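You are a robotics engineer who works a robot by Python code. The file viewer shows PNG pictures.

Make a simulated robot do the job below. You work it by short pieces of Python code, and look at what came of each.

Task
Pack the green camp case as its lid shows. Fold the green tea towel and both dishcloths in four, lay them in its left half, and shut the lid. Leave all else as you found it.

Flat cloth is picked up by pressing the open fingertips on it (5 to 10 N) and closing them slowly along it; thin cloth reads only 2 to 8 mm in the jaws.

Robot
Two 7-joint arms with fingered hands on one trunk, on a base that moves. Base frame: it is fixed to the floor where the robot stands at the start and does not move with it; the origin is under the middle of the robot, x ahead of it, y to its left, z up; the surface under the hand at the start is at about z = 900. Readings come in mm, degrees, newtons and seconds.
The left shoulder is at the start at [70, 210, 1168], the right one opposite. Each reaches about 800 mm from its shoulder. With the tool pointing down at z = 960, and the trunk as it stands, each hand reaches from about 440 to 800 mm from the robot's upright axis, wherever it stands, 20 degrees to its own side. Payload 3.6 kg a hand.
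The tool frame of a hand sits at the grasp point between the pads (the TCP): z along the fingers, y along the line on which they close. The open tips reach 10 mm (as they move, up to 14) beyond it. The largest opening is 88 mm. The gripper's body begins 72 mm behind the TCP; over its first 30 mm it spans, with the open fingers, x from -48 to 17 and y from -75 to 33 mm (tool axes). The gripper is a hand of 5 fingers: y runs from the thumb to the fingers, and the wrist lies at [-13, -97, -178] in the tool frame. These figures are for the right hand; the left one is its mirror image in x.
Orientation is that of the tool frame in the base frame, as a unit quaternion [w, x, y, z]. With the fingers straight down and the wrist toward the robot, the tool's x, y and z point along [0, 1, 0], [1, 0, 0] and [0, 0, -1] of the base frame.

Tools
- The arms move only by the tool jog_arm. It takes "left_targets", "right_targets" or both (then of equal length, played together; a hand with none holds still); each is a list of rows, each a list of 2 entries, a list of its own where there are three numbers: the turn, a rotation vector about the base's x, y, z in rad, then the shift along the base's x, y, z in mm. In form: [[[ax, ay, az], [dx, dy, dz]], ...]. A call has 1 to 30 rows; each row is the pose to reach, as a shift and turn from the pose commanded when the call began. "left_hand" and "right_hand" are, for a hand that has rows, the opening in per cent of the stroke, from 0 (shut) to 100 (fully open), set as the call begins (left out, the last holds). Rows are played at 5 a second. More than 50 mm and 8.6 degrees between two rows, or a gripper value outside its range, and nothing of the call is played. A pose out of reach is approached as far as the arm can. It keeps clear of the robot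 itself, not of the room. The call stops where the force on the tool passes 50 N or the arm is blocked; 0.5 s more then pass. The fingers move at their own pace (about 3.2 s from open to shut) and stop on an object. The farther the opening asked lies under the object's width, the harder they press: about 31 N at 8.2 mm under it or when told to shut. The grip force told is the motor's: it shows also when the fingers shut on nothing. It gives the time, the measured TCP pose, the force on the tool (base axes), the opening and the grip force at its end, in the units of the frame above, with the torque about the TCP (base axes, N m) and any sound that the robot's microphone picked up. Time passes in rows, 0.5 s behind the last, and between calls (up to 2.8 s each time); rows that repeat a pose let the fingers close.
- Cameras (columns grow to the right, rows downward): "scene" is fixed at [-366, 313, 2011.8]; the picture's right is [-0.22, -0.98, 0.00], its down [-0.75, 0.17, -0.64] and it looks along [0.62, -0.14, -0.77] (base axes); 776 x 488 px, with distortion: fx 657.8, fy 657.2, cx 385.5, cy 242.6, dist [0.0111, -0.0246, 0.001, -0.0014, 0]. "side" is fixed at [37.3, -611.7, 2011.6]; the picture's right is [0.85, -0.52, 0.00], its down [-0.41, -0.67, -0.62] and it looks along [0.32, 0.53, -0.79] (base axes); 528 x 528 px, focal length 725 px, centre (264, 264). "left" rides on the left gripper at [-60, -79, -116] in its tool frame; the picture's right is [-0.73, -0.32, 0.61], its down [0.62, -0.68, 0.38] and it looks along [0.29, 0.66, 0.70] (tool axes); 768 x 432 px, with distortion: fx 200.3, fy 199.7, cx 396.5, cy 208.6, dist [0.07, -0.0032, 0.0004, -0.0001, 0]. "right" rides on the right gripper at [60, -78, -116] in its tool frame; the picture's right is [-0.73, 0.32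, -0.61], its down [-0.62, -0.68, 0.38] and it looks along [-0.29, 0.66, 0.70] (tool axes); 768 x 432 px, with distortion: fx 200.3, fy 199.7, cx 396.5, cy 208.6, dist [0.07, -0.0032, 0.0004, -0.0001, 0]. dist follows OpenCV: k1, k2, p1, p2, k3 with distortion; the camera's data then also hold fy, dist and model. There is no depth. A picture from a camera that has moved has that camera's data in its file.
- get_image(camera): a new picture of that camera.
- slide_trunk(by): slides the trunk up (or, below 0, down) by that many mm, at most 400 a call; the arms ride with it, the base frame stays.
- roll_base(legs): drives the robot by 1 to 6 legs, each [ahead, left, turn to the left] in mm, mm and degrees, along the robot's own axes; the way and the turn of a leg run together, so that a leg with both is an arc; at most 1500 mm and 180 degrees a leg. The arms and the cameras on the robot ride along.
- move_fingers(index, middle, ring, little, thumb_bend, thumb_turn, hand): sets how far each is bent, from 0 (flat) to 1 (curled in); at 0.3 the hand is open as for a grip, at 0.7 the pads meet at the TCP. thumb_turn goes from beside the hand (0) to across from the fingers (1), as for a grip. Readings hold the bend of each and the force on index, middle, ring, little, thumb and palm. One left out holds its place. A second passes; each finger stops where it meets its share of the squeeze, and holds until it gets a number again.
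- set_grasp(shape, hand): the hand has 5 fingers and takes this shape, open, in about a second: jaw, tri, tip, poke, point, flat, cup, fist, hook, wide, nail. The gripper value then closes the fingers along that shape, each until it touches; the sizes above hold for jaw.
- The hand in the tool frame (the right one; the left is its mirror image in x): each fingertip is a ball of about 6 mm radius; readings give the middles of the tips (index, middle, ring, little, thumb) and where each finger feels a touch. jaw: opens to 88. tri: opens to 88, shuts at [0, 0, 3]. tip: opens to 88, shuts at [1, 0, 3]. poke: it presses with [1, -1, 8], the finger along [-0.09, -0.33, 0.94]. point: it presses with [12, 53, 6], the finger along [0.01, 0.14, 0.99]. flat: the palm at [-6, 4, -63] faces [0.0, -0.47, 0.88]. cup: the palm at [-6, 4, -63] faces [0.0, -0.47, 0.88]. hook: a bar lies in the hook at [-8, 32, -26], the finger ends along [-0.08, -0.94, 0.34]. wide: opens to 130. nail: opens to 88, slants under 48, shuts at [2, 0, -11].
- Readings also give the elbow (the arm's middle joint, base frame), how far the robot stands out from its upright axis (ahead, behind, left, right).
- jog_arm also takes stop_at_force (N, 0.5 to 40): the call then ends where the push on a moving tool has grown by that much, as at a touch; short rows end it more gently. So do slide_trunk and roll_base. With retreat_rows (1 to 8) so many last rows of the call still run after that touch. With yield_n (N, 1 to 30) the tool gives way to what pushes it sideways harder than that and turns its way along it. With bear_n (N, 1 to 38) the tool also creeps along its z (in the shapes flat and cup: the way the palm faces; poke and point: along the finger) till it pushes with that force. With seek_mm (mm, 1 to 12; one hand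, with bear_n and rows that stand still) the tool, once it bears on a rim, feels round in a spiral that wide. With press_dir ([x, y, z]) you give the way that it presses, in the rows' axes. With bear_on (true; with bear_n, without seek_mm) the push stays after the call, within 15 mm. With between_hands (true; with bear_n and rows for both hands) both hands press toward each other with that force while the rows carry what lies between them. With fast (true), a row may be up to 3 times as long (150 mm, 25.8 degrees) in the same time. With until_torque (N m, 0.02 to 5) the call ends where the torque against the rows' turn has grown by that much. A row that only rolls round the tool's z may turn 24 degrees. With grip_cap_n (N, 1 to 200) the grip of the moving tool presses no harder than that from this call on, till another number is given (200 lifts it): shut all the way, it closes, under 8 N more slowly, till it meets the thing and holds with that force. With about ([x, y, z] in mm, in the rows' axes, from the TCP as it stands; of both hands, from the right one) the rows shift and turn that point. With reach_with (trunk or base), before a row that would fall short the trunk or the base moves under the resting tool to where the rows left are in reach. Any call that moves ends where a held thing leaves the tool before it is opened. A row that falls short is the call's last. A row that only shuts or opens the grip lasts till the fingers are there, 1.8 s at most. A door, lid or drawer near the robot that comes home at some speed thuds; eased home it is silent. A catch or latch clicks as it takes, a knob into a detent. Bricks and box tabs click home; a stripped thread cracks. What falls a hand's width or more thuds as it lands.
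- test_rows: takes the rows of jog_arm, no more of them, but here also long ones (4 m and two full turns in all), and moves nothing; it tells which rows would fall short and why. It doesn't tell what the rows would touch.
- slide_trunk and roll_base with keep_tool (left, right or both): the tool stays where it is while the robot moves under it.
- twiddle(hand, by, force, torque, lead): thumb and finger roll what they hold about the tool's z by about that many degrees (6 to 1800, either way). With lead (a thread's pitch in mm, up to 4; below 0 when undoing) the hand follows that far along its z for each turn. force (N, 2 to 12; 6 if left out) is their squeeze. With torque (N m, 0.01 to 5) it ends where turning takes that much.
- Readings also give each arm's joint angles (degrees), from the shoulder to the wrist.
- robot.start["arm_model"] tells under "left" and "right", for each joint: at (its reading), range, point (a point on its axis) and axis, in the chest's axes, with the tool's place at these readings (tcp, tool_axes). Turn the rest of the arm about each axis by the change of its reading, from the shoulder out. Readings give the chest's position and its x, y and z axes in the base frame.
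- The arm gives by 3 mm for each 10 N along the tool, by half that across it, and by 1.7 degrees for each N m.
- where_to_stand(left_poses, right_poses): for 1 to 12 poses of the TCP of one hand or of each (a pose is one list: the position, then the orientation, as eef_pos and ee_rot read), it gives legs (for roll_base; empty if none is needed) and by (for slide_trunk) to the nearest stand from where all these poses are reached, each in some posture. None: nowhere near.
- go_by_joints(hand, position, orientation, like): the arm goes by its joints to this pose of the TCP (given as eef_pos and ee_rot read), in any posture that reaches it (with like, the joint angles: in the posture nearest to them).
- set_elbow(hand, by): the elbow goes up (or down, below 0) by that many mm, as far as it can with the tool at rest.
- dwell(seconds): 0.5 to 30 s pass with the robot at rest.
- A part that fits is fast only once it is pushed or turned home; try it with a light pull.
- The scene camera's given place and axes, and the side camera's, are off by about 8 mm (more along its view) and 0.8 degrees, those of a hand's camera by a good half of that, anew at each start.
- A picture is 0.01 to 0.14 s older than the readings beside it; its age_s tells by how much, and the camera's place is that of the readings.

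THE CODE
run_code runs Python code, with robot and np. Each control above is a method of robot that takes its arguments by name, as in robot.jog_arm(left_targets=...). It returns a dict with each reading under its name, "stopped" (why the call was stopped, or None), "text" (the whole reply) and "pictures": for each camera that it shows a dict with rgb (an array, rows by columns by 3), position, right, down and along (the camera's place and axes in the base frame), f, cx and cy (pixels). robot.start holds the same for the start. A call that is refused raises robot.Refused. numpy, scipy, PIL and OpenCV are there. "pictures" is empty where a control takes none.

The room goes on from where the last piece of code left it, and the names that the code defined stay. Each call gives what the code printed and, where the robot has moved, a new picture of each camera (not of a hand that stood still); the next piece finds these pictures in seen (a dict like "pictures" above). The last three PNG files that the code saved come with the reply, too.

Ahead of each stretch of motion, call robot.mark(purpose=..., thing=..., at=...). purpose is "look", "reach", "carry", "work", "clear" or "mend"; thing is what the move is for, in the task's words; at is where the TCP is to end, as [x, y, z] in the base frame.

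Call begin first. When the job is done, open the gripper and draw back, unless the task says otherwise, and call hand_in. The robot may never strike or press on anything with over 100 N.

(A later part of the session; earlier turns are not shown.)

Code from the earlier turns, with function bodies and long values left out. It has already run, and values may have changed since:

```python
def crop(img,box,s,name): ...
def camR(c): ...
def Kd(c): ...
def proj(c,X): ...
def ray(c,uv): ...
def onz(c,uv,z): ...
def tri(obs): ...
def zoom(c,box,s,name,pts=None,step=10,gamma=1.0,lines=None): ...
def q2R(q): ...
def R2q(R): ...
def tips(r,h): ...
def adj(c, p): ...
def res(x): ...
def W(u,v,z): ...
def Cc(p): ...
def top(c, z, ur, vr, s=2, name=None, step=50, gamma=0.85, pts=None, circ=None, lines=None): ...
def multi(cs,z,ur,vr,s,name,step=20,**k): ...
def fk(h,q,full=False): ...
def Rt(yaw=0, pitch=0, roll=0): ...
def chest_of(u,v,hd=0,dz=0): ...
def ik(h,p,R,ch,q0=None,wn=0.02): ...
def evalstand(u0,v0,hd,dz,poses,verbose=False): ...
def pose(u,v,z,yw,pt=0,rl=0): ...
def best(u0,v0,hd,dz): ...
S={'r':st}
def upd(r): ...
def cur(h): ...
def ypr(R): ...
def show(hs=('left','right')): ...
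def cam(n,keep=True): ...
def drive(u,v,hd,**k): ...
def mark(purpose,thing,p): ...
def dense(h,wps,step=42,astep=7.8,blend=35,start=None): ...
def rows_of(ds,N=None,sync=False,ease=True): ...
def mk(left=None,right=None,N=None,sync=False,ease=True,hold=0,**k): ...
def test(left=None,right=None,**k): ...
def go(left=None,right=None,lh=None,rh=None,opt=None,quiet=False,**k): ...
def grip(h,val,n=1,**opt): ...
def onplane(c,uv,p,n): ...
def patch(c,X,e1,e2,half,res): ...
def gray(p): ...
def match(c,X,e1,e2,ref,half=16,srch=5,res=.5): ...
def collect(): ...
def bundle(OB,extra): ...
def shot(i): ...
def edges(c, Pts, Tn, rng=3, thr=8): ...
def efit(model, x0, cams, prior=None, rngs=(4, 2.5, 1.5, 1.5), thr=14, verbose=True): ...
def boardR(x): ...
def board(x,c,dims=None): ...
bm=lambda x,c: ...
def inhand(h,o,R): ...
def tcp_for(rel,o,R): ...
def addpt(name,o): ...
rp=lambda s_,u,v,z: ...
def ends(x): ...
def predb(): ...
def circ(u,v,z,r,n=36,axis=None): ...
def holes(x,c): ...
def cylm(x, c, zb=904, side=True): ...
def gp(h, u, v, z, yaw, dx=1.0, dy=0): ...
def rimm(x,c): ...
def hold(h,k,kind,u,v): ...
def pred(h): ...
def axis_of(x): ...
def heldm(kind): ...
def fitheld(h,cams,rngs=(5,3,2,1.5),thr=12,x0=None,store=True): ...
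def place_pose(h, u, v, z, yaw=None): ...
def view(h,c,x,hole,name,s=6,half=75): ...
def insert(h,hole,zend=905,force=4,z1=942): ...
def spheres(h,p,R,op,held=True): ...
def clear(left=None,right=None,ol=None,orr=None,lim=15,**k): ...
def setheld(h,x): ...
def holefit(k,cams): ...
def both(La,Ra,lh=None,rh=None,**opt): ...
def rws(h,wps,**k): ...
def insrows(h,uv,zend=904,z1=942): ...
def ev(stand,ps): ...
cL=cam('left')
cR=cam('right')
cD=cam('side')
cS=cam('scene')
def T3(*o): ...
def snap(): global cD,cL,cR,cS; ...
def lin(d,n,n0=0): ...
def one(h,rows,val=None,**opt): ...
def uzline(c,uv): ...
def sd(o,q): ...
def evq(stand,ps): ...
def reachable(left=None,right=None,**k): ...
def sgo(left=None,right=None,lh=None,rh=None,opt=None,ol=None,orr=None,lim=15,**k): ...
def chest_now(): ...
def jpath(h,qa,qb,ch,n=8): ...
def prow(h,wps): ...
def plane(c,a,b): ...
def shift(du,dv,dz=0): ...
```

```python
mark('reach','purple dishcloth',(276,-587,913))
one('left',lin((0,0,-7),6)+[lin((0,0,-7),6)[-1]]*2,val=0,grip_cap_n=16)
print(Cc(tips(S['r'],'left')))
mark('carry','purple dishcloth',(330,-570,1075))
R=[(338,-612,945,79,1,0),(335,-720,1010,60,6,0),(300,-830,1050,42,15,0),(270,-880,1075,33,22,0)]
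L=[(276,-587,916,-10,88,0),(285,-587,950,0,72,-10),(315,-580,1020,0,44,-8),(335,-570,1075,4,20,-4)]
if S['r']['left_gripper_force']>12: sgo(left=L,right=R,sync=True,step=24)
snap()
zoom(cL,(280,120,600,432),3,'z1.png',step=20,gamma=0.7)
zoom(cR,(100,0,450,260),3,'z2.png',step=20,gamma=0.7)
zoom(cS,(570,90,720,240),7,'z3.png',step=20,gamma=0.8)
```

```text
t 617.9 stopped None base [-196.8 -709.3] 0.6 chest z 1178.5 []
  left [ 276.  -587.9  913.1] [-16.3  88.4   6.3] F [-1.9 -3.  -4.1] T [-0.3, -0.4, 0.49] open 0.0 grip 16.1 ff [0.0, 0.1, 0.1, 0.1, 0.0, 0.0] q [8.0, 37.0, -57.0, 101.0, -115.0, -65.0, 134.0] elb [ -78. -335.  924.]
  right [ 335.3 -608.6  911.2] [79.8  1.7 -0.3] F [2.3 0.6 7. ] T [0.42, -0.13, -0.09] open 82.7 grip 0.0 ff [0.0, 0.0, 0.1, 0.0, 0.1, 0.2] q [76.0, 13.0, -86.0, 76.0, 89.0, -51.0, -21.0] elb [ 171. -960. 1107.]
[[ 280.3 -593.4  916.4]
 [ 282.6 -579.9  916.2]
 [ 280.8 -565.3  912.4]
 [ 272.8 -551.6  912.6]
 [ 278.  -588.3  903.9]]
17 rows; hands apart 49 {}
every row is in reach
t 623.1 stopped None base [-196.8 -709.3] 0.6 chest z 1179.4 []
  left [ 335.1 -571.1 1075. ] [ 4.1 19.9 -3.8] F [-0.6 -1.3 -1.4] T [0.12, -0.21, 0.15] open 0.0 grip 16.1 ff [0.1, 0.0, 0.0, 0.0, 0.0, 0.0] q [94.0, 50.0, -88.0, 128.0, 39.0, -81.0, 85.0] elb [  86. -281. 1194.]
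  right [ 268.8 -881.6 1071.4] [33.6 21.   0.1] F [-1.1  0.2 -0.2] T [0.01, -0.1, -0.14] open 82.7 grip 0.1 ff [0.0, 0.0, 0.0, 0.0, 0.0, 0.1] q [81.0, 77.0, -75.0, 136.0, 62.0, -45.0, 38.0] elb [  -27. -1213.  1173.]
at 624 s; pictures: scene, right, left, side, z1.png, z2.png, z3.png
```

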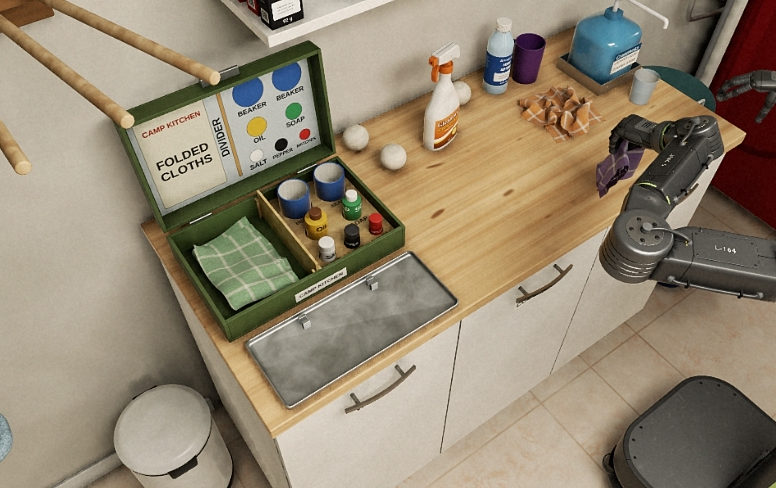

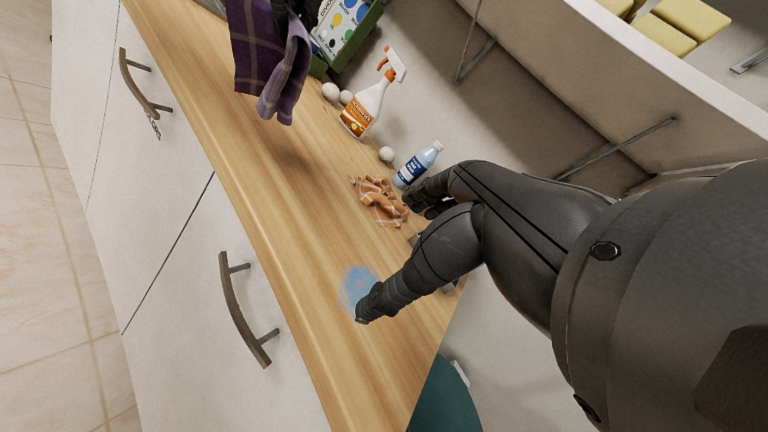

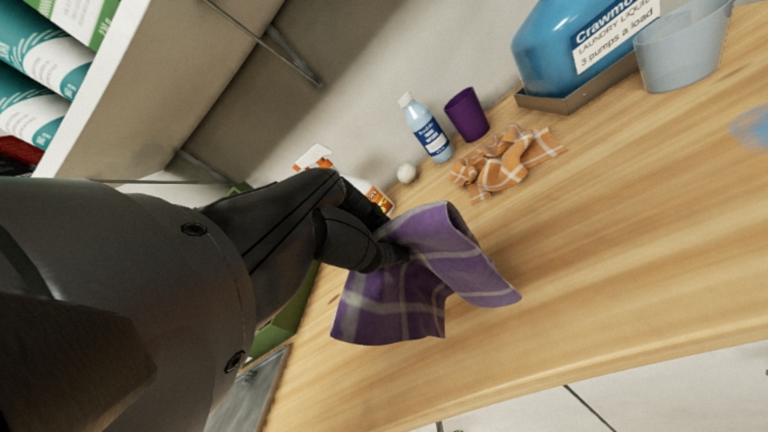

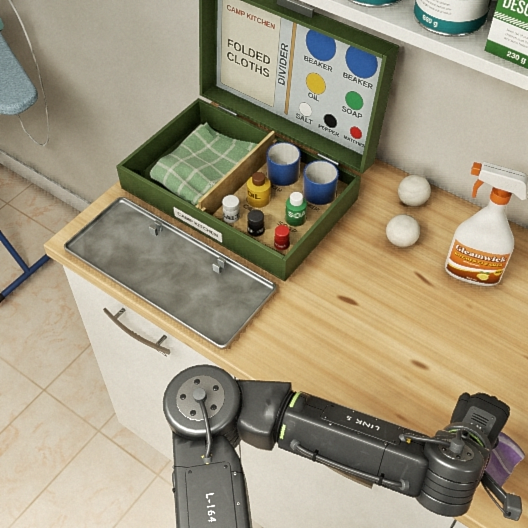

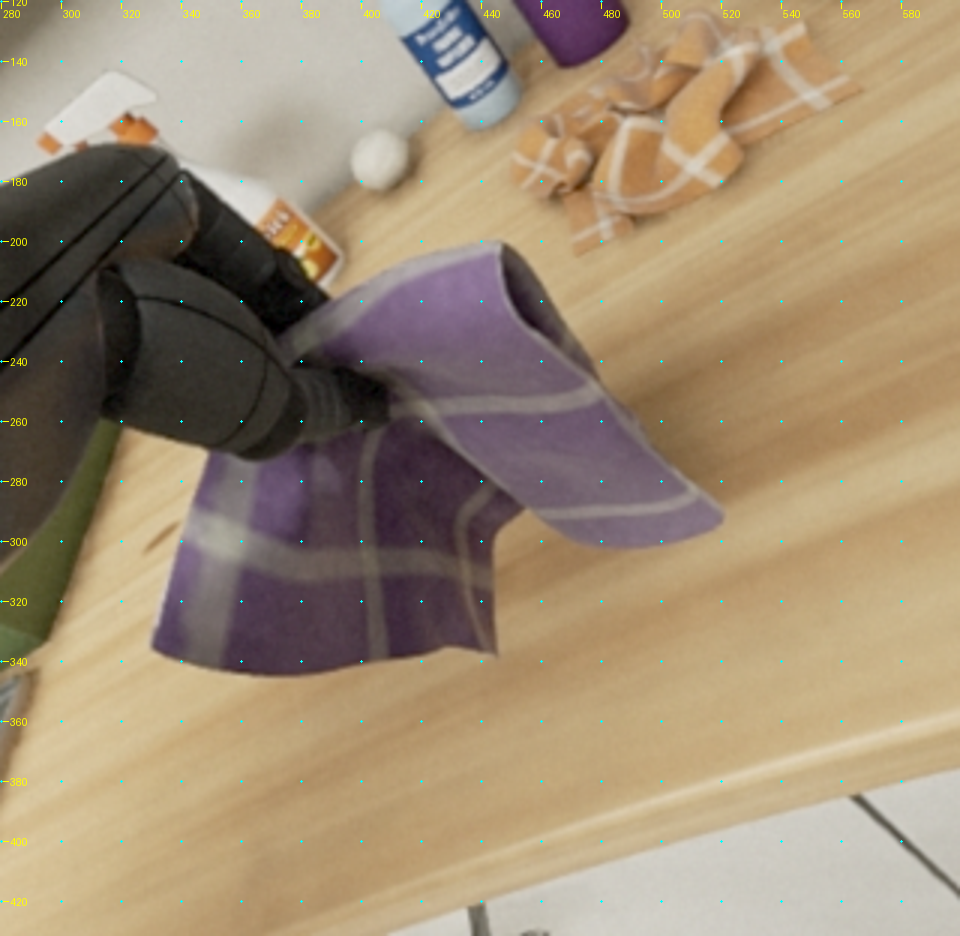

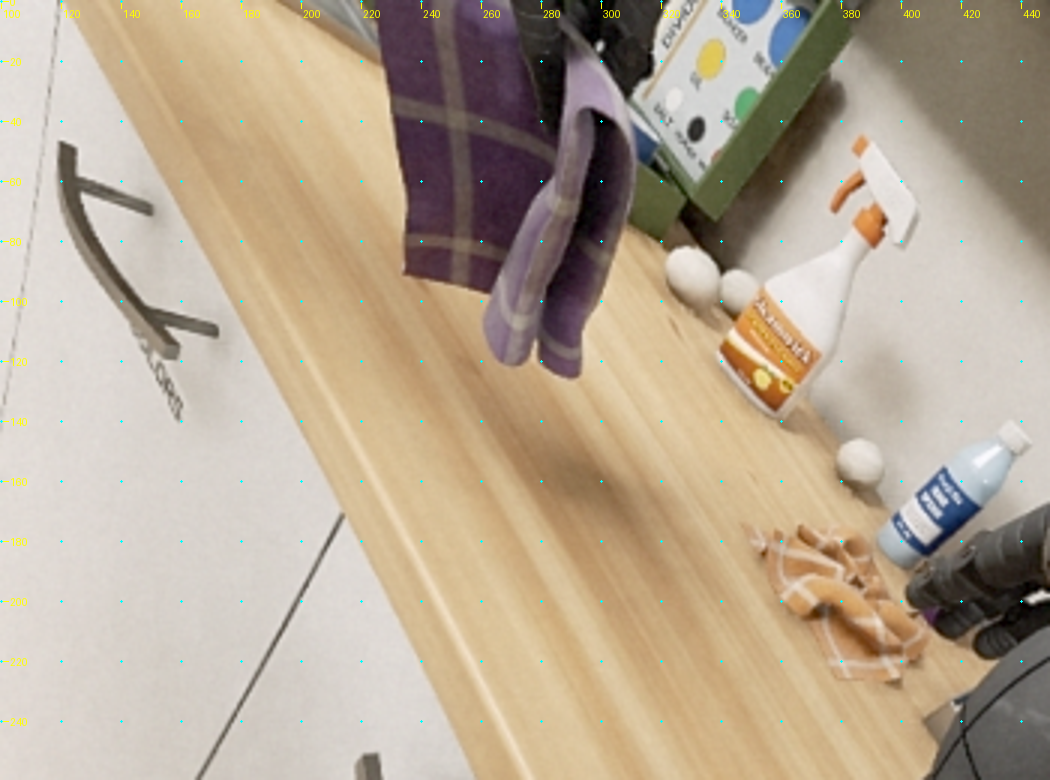

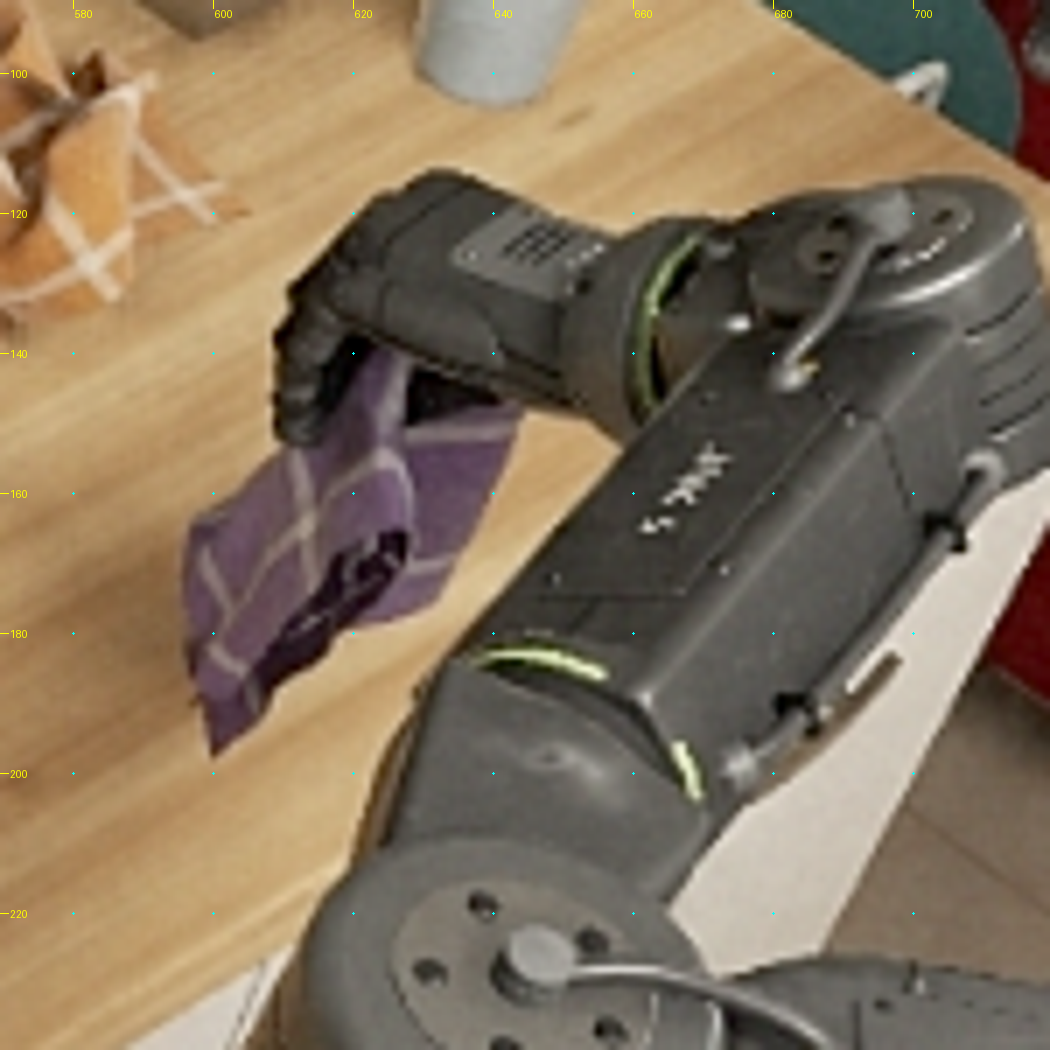

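```python
T3((cL,(445,338)),(cR,(235,91)),(cS,(600,197)))
T3((cL,(521,292)),(cR,(270,121)))
T3((cL,(446,200)),(cR,(295,37)))
T3((cL,(330,337)),(cS,(626,166)))
ps=[('left','hang',588,184,1030,10,10,-4),('left','mid',640,184,1000,5,-8,-4),('left','end',676,184,958,-5,-22,-4),('left','out',690,184,1000,-5,-15,-4)]
for st_ in [(-20,0,0,11),(-20,-80,0,11),(-60,-60,0,11),(-20,-150,0,11),(-20,-200,10,11),(-20,-250,20,11),(-20,0,0,62),(-20,-120,0,62)]:
    ev(st_,ps)
multi([cS,cD],925,(470,780),(60,320),2,'m.png',step=50)
```

```text
[ 320.2 -535.9  951.6] [1.2, 1.0, 0.2]
[ 320.3 -625.4  975.4] [4.0, 2.5]
[ 309.5 -625.1 1092.9] [9.7, 5.0]
[ 281.8 -523.  1083.7] [0.0, 0.0]
(-20, 0, 0, 11) l.hang:16 l.mid:18 l.end:X9 l.out:12
(-20, -80, 0, 11) l.hang:19 l.mid:19 l.end:X13 l.out:X1
(-60, -60, 0, 11) l.hang:20 l.mid:19 l.end:X57 l.out:X46
(-20, -150, 0, 11) l.hang:22 l.mid:19 l.end:X32 l.out:X18
(-20, -200, 10, 11) l.hang:26 l.mid:18 l.end:X84 l.out:X74
(-20, -250, 20, 11) l.hang:29 l.mid:X48 l.end:X145 l.out:X136
(-20, 0, 0, 62) l.hang:16 l.mid:21 l.end:X12 l.out:16
(-20, -120, 0, 62) l.hang:23 l.mid:22 l.end:X29 l.out:X12
at 624 s; pictures: m.png
```

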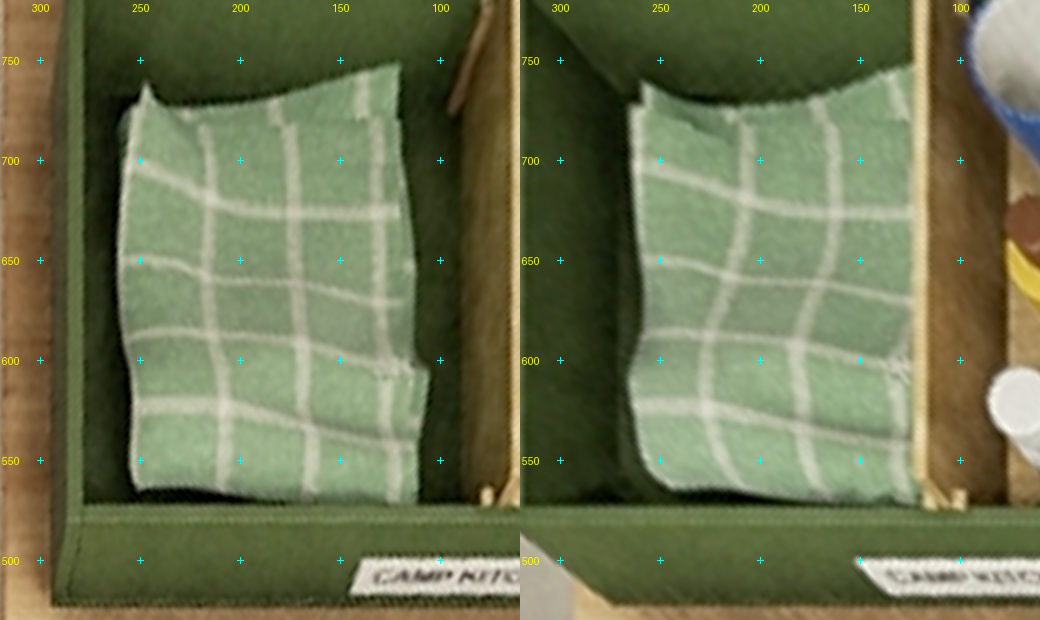

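```python
mark('carry','purple dishcloth',(562,180,1145))
sgo(left=[(385,-530,1145,3,12,5)],step=25)
drive(-20,0,0)
snap();show()
zoom(cL,(250,120,600,432),3,'z1.png',step=20,gamma=0.7)
```

```text
6 rows; hands apart 214 {}
every row is in reach
t 626.1 stopped None base [-196.8 -709.3] 0.6 chest z 1178.1 []
  left [ 385.3 -529.3 1145.3] [ 3.  12.   4.6] F [-0.8 -0.9 -0.7] T [0.1, -0.17, 0.06] open 0.0 grip 15.6 ff [0.1, 0.0, 0.2, 0.0, 0.0, 0.1] q [118.0, 45.0, -104.0, 107.0, 64.0, -74.0, 68.0] elb [  80. -301. 1285.]
t 630.3 stopped None base [-20.4   5.6] -0.4 chest z 1178.1 []
  left [ 563.6  177.4 1145.3] [ 2.1 12.1  4.8] F [ 0.1 -0.4 -0.7] T [0.06, -0.06, 0.04] open 0.0 grip 16.0 ff [0.0, 0.0, 0.0, 0.0, 0.0, 0.0] q [118.0, 45.0, -104.0, 108.0, 64.0, -74.0, 68.0] elb [ 261.  411. 1285.]
  right [ 442.4 -172.4 1071.6] [32.7 21.1  0.1] F [-0.9 -0.1 -0.4] T [0.06, -0.12, -0.09] open 82.7 grip 0.0 ff [0.0, 0.1, 0.0, 0.0, 0.1, 0.1] q [82.0, 77.0, -75.0, 136.0, 62.0, -45.0, 38.0] elb [ 143. -498. 1172.]
at 630 s; pictures: scene, right, left, side, z1.png
```

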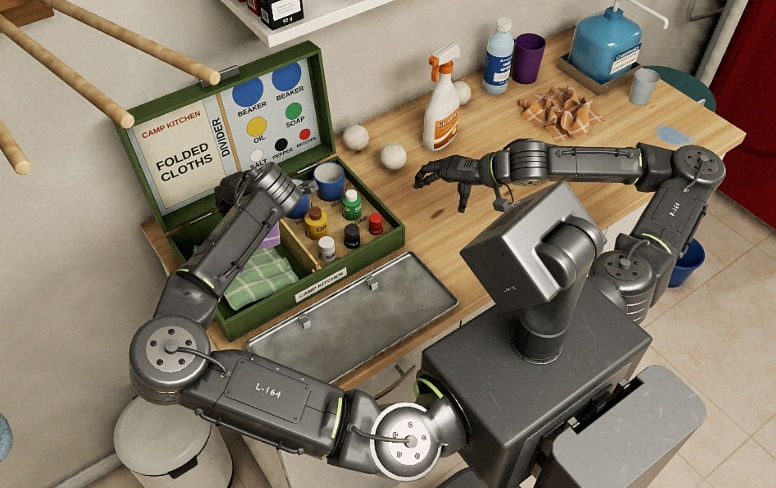

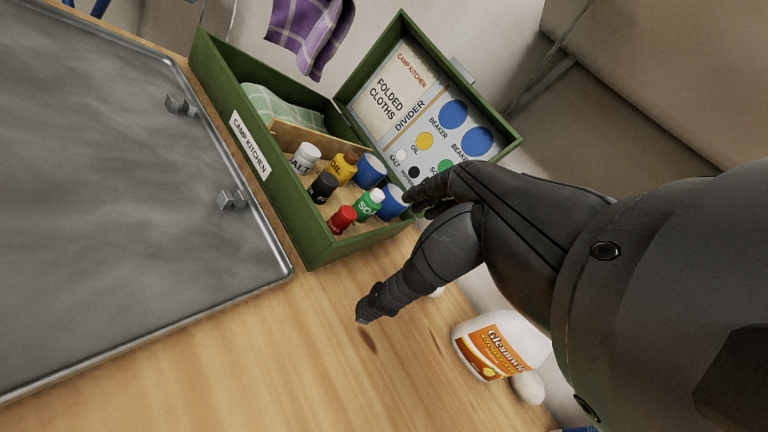

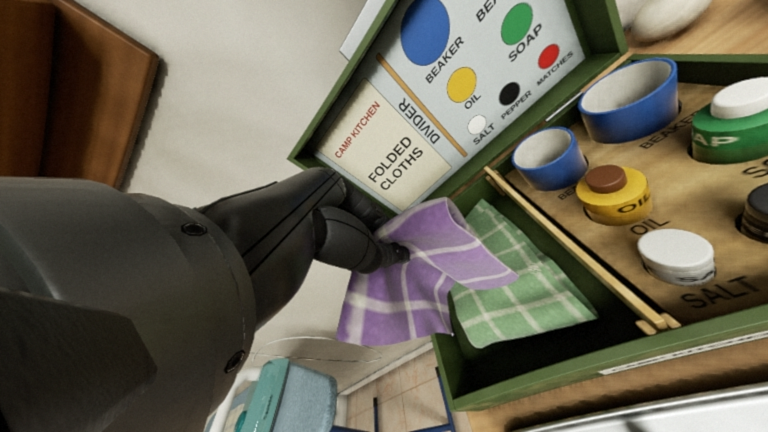

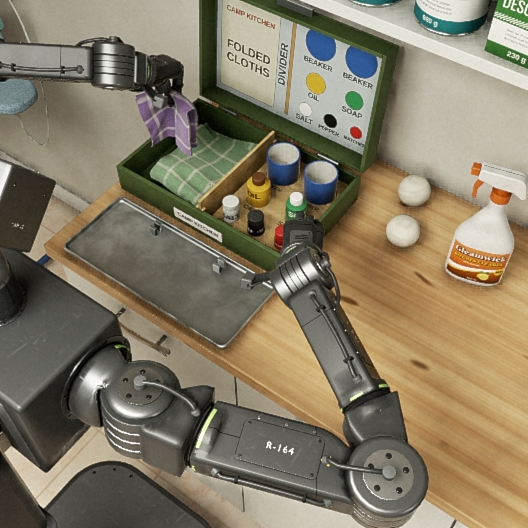

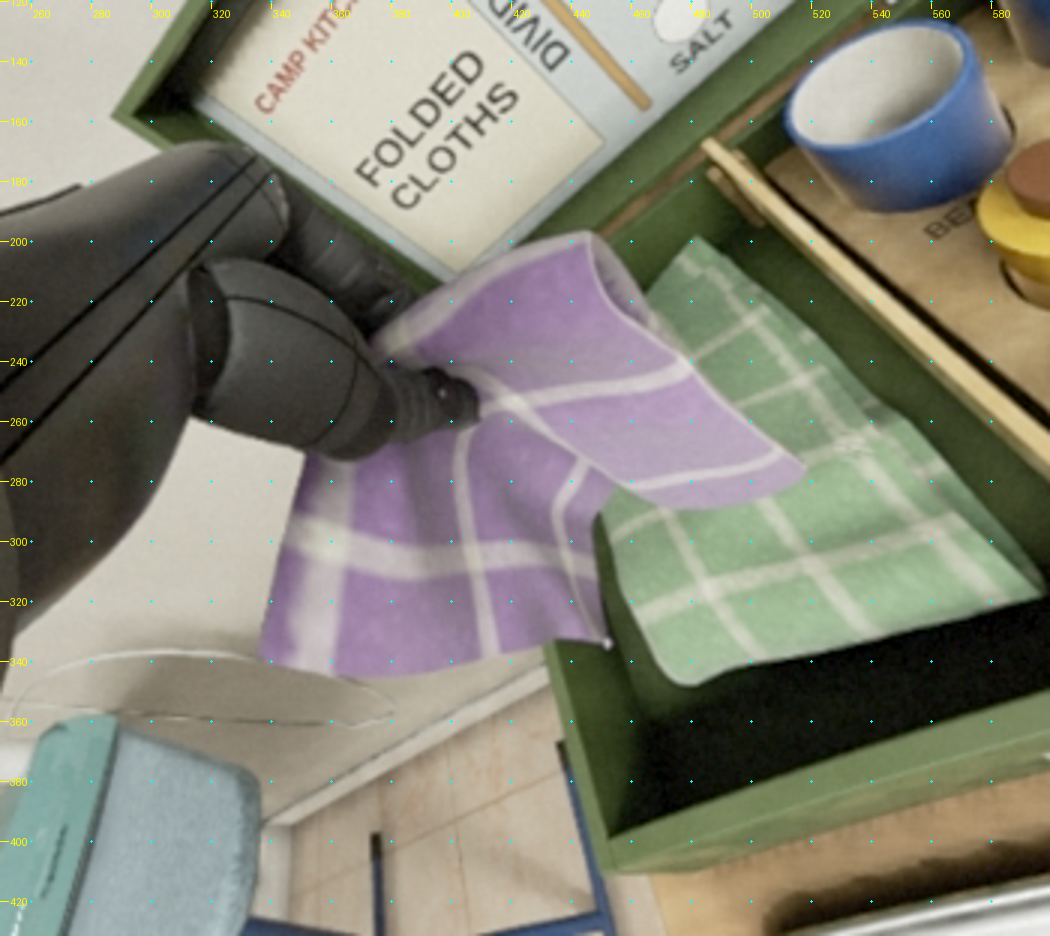

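```python
zoom(cD,(120,70,280,220),7,'z1.png',step=10,gamma=0.8)
zoom(cR,(230,0,380,140),7,'z2.png',step=10,gamma=0.7)
T3((cL,(452,334)),(cR,(265,38)))
T3((cL,(517,276)),(cR,(305,76)))
T3((cL,(487,317)),(cD,(178,157)))
```

```text
[ 532.8  220.5 1029.4] [1.6, 1.3]
[ 546.3  131.6 1041.2] [2.3, 1.5]
[ 543.   177.8 1013.4] [9.9, 4.9]
at 630 s; pictures: z1.png, z2.png
```

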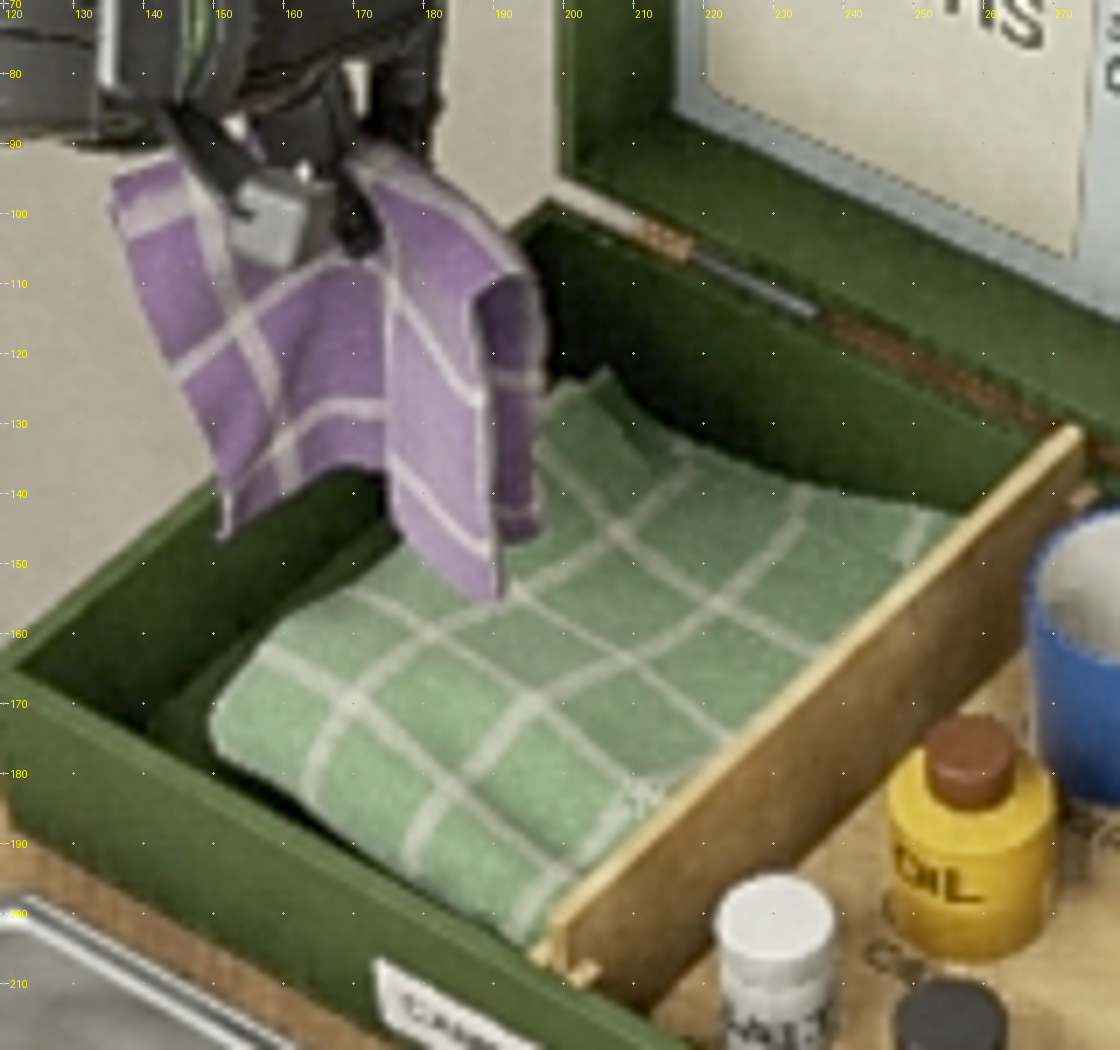

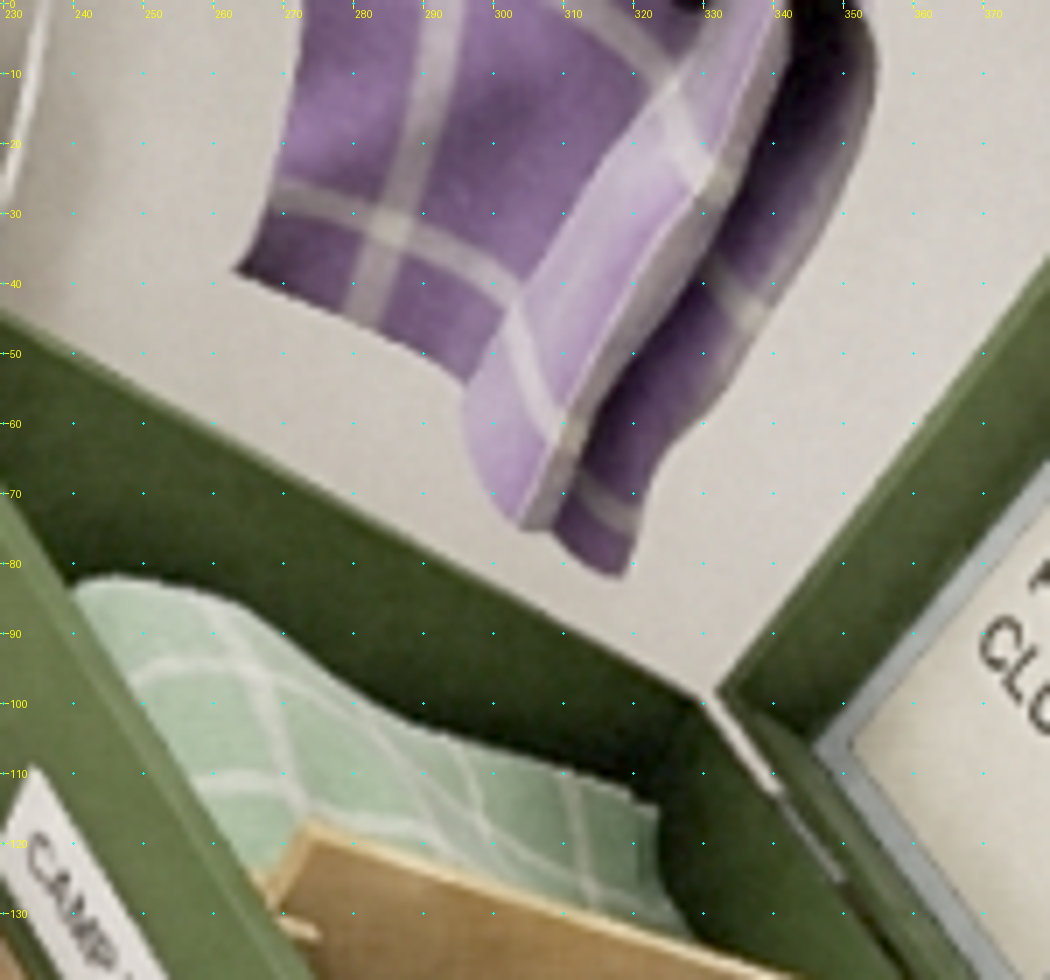

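```python
T3((cD,(170,170)),(cL,(487,317)),(cR,(265,94)))
T3((cD,(185,183)),(cL,(522,304)),(cR,(271,112)))
T3((cD,(201,196)),(cL,(567,291)))
T3((cD,(181,160)),(cL,(472,291)))
T3((cD,(208,145)),(cR,(298,118)))
T3((cD,(222,155.5)),(cL,(497,252))) 
T3((cD,(151,146.5)),(cR,(263.5,38)),(cL,(452,334)))
T3((cD,(190,155)),(cR,(304,75)),(cL,(517,276)))
T3((cD,(195,146.5)),(cR,(318,82)))
T3((cD,(136,96)),(cL,(336,338)))
T3((cD,(188,111)),(cL,(446,197)))
```

```text
[559.8 209.6 947.2] [0.3, 0.5, 0.2]
[555.  165.  941.4] [0.8, 2.8, 1.4]
[550.7 117.6 935.5] [1.4, 2.8]
[601.2 215.9 938.9] [0.3, 0.5]
[666.8 216.5 920.6] [8.3, 8.9]
[638.4 147.  950.7] [6.1, 9.0]
[ 532.3  222.3 1027.1] [0.7, 1.1, 0.2]
[ 545.3  132.5 1042. ] [0.6, 1.4, 1.3]
[ 573.4  139.8 1041.2] [2.0, 2.9]
[ 508.8  215.2 1168.6] [0.1, 0.3]
[ 534.1  115.4 1170.1] [1.8, 6.1]
at 630 s; pictures: none, as the robot has not moved
```

```python
mark('carry','purple dishcloth',(652,182,985))
L=[(570,180,1080,2,12,6),(592,181,1046,1,7,6,{'step':12}),(626,182,1016,-1,-3,5,{'step':12}),(652,182,985,-4,-12,3,{'step':12})]
sgo(left=L,step=25,blend=5)
snap()
zoom(cD,(120,70,280,220),7,'z1.png',step=10,gamma=0.8)
zoom(cL,(280,150,600,432),3,'z2.png',step=20,gamma=0.7)
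zoom(cR,(230,20,380,160),7,'z3.png',step=10,gamma=0.7)
```

```text
15 rows; hands apart 224 {}
every row is in reach
t 633.6 stopped None base [-20.3   5.6] -0.4 chest z 1178.4 []
  left [652.3 182.3 984.7] [ -4.  -12.1   2.7] F [-0.6  0.8  1.5] T [-0.1, -0.05, -0.01] open 0.0 grip 15.7 ff [0.0, 0.0, 0.0, 0.0, 0.0, 0.0] q [98.0, 27.0, -106.0, 62.0, 86.0, -63.0, 33.0] elb [ 335.  328. 1211.]
at 634 s; pictures: scene, left, side, z1.png, z2.png, z3.png
```

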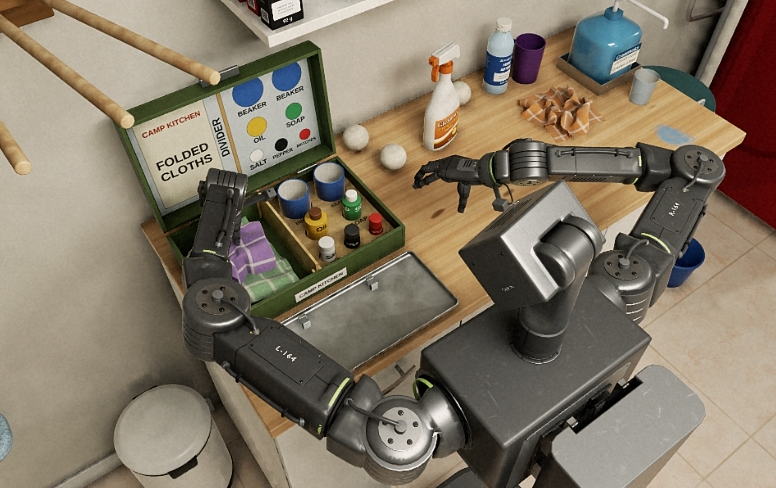

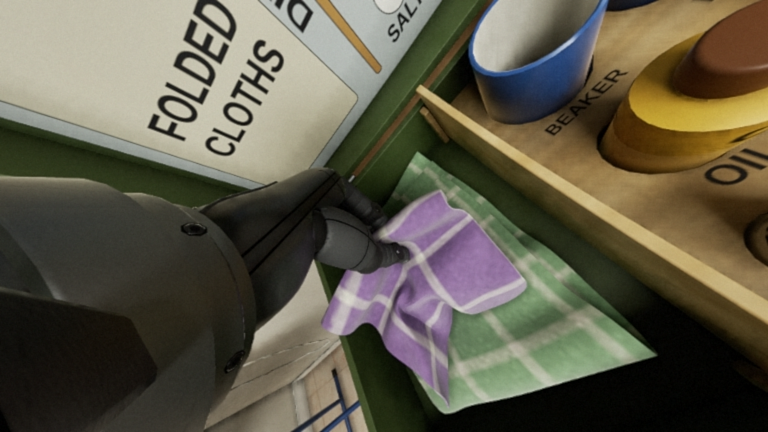

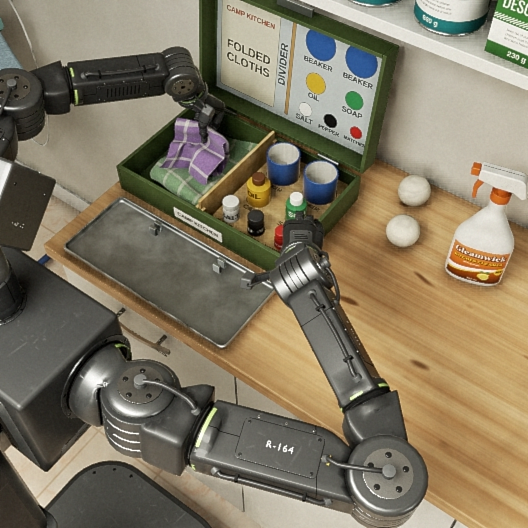

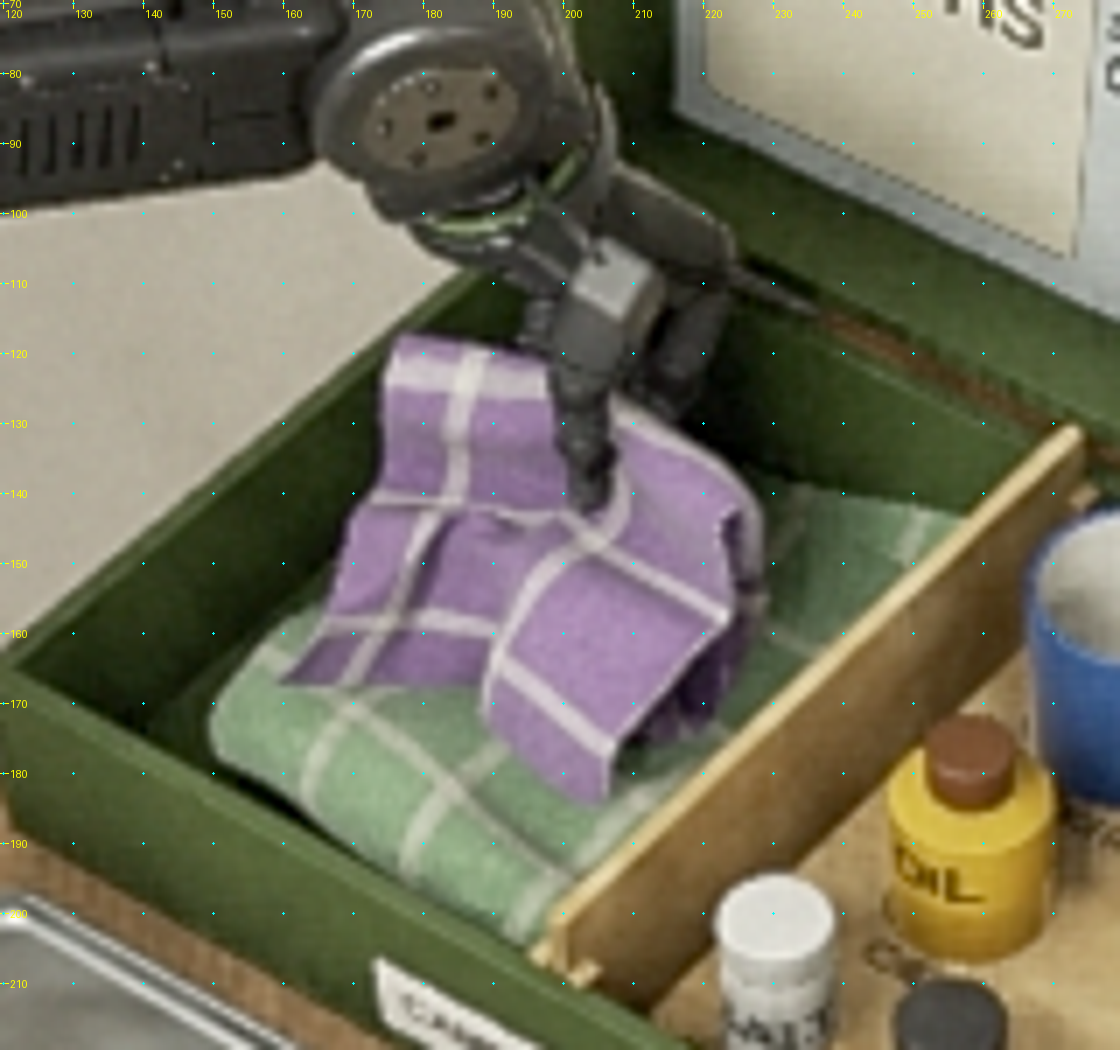

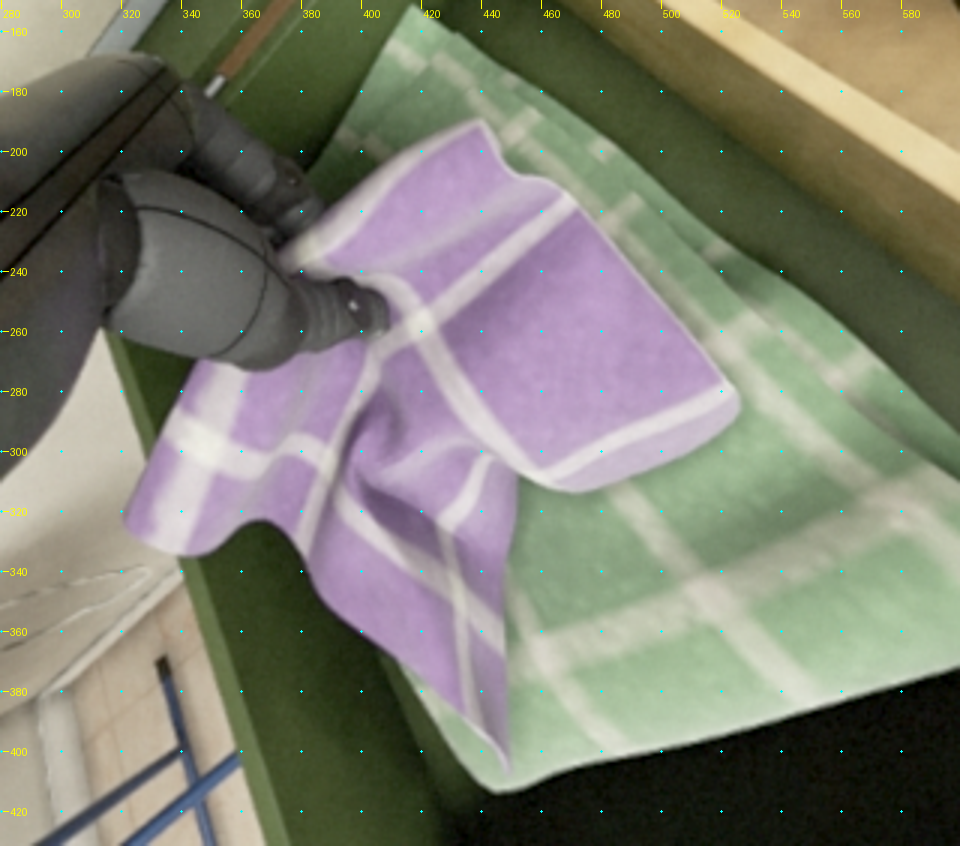

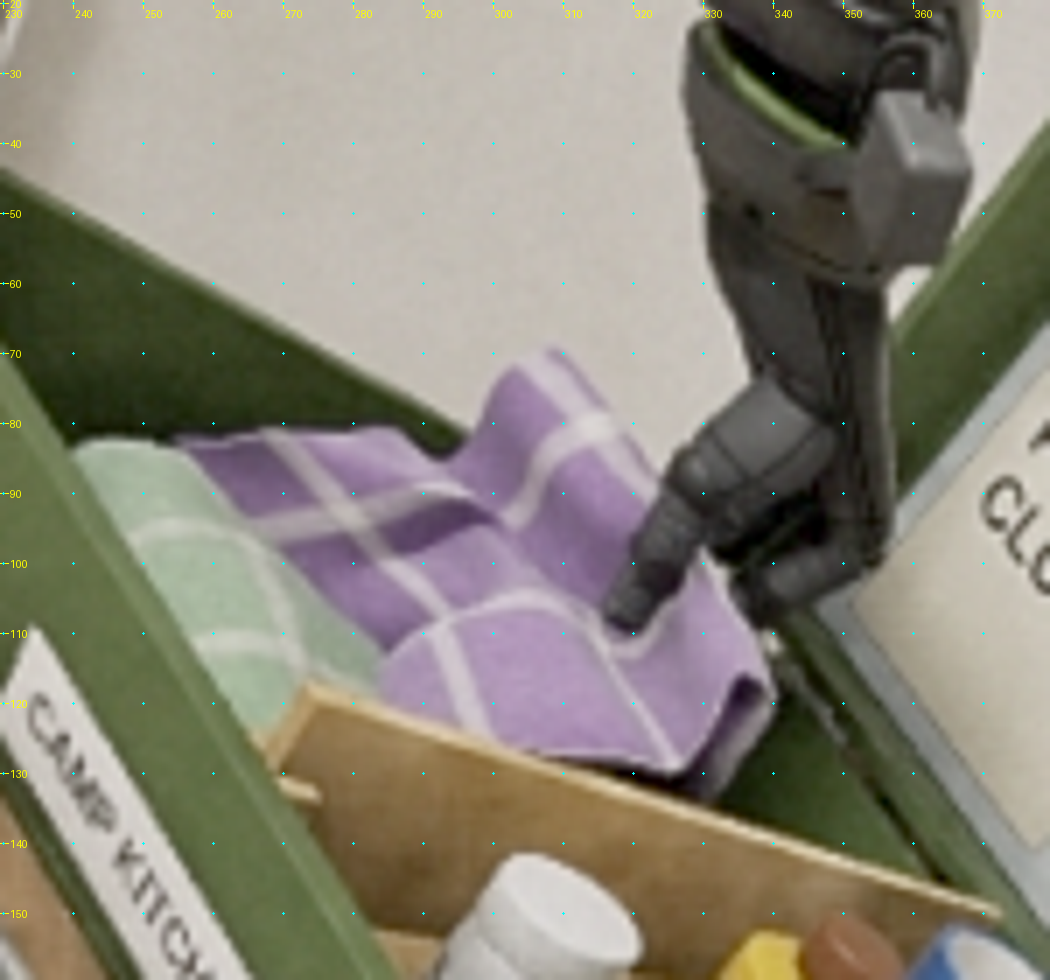

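```python
mark('carry','purple dishcloth',(684,183,962))
L=[(670,183,977,-7,-13,1),(684,183,962,-10,-14,0)]
sgo(left=L,step=8,blend=4)
snap()
zoom(cD,(120,70,280,220),7,'z1.png',step=10,gamma=0.8)
zoom(cL,(280,150,600,432),3,'z2.png',step=20,gamma=0.7)
zoom(cR,(230,20,380,160),7,'z3.png',step=10,gamma=0.7)
```

```text
7 rows; hands apart 258 {}
every row is in reach
t 635.7 stopped None base [-20.4   5.7] -0.4 chest z 1178.4 []
  left [684.5 183.5 961.6] [ -9.8 -13.8   0.4] F [-0.3  0.6  1.8] T [-0.06, 0.02, 0.0] open 0.0 grip 15.6 ff [0.0, 0.0, 0.0, 0.1, 0.1, 0.0] q [91.0, 18.0, -100.0, 39.0, 93.0, -62.0, 12.0] elb [ 351.  281. 1181.]
at 636 s; pictures: scene, left, side, z1.png, z2.png, z3.png
```

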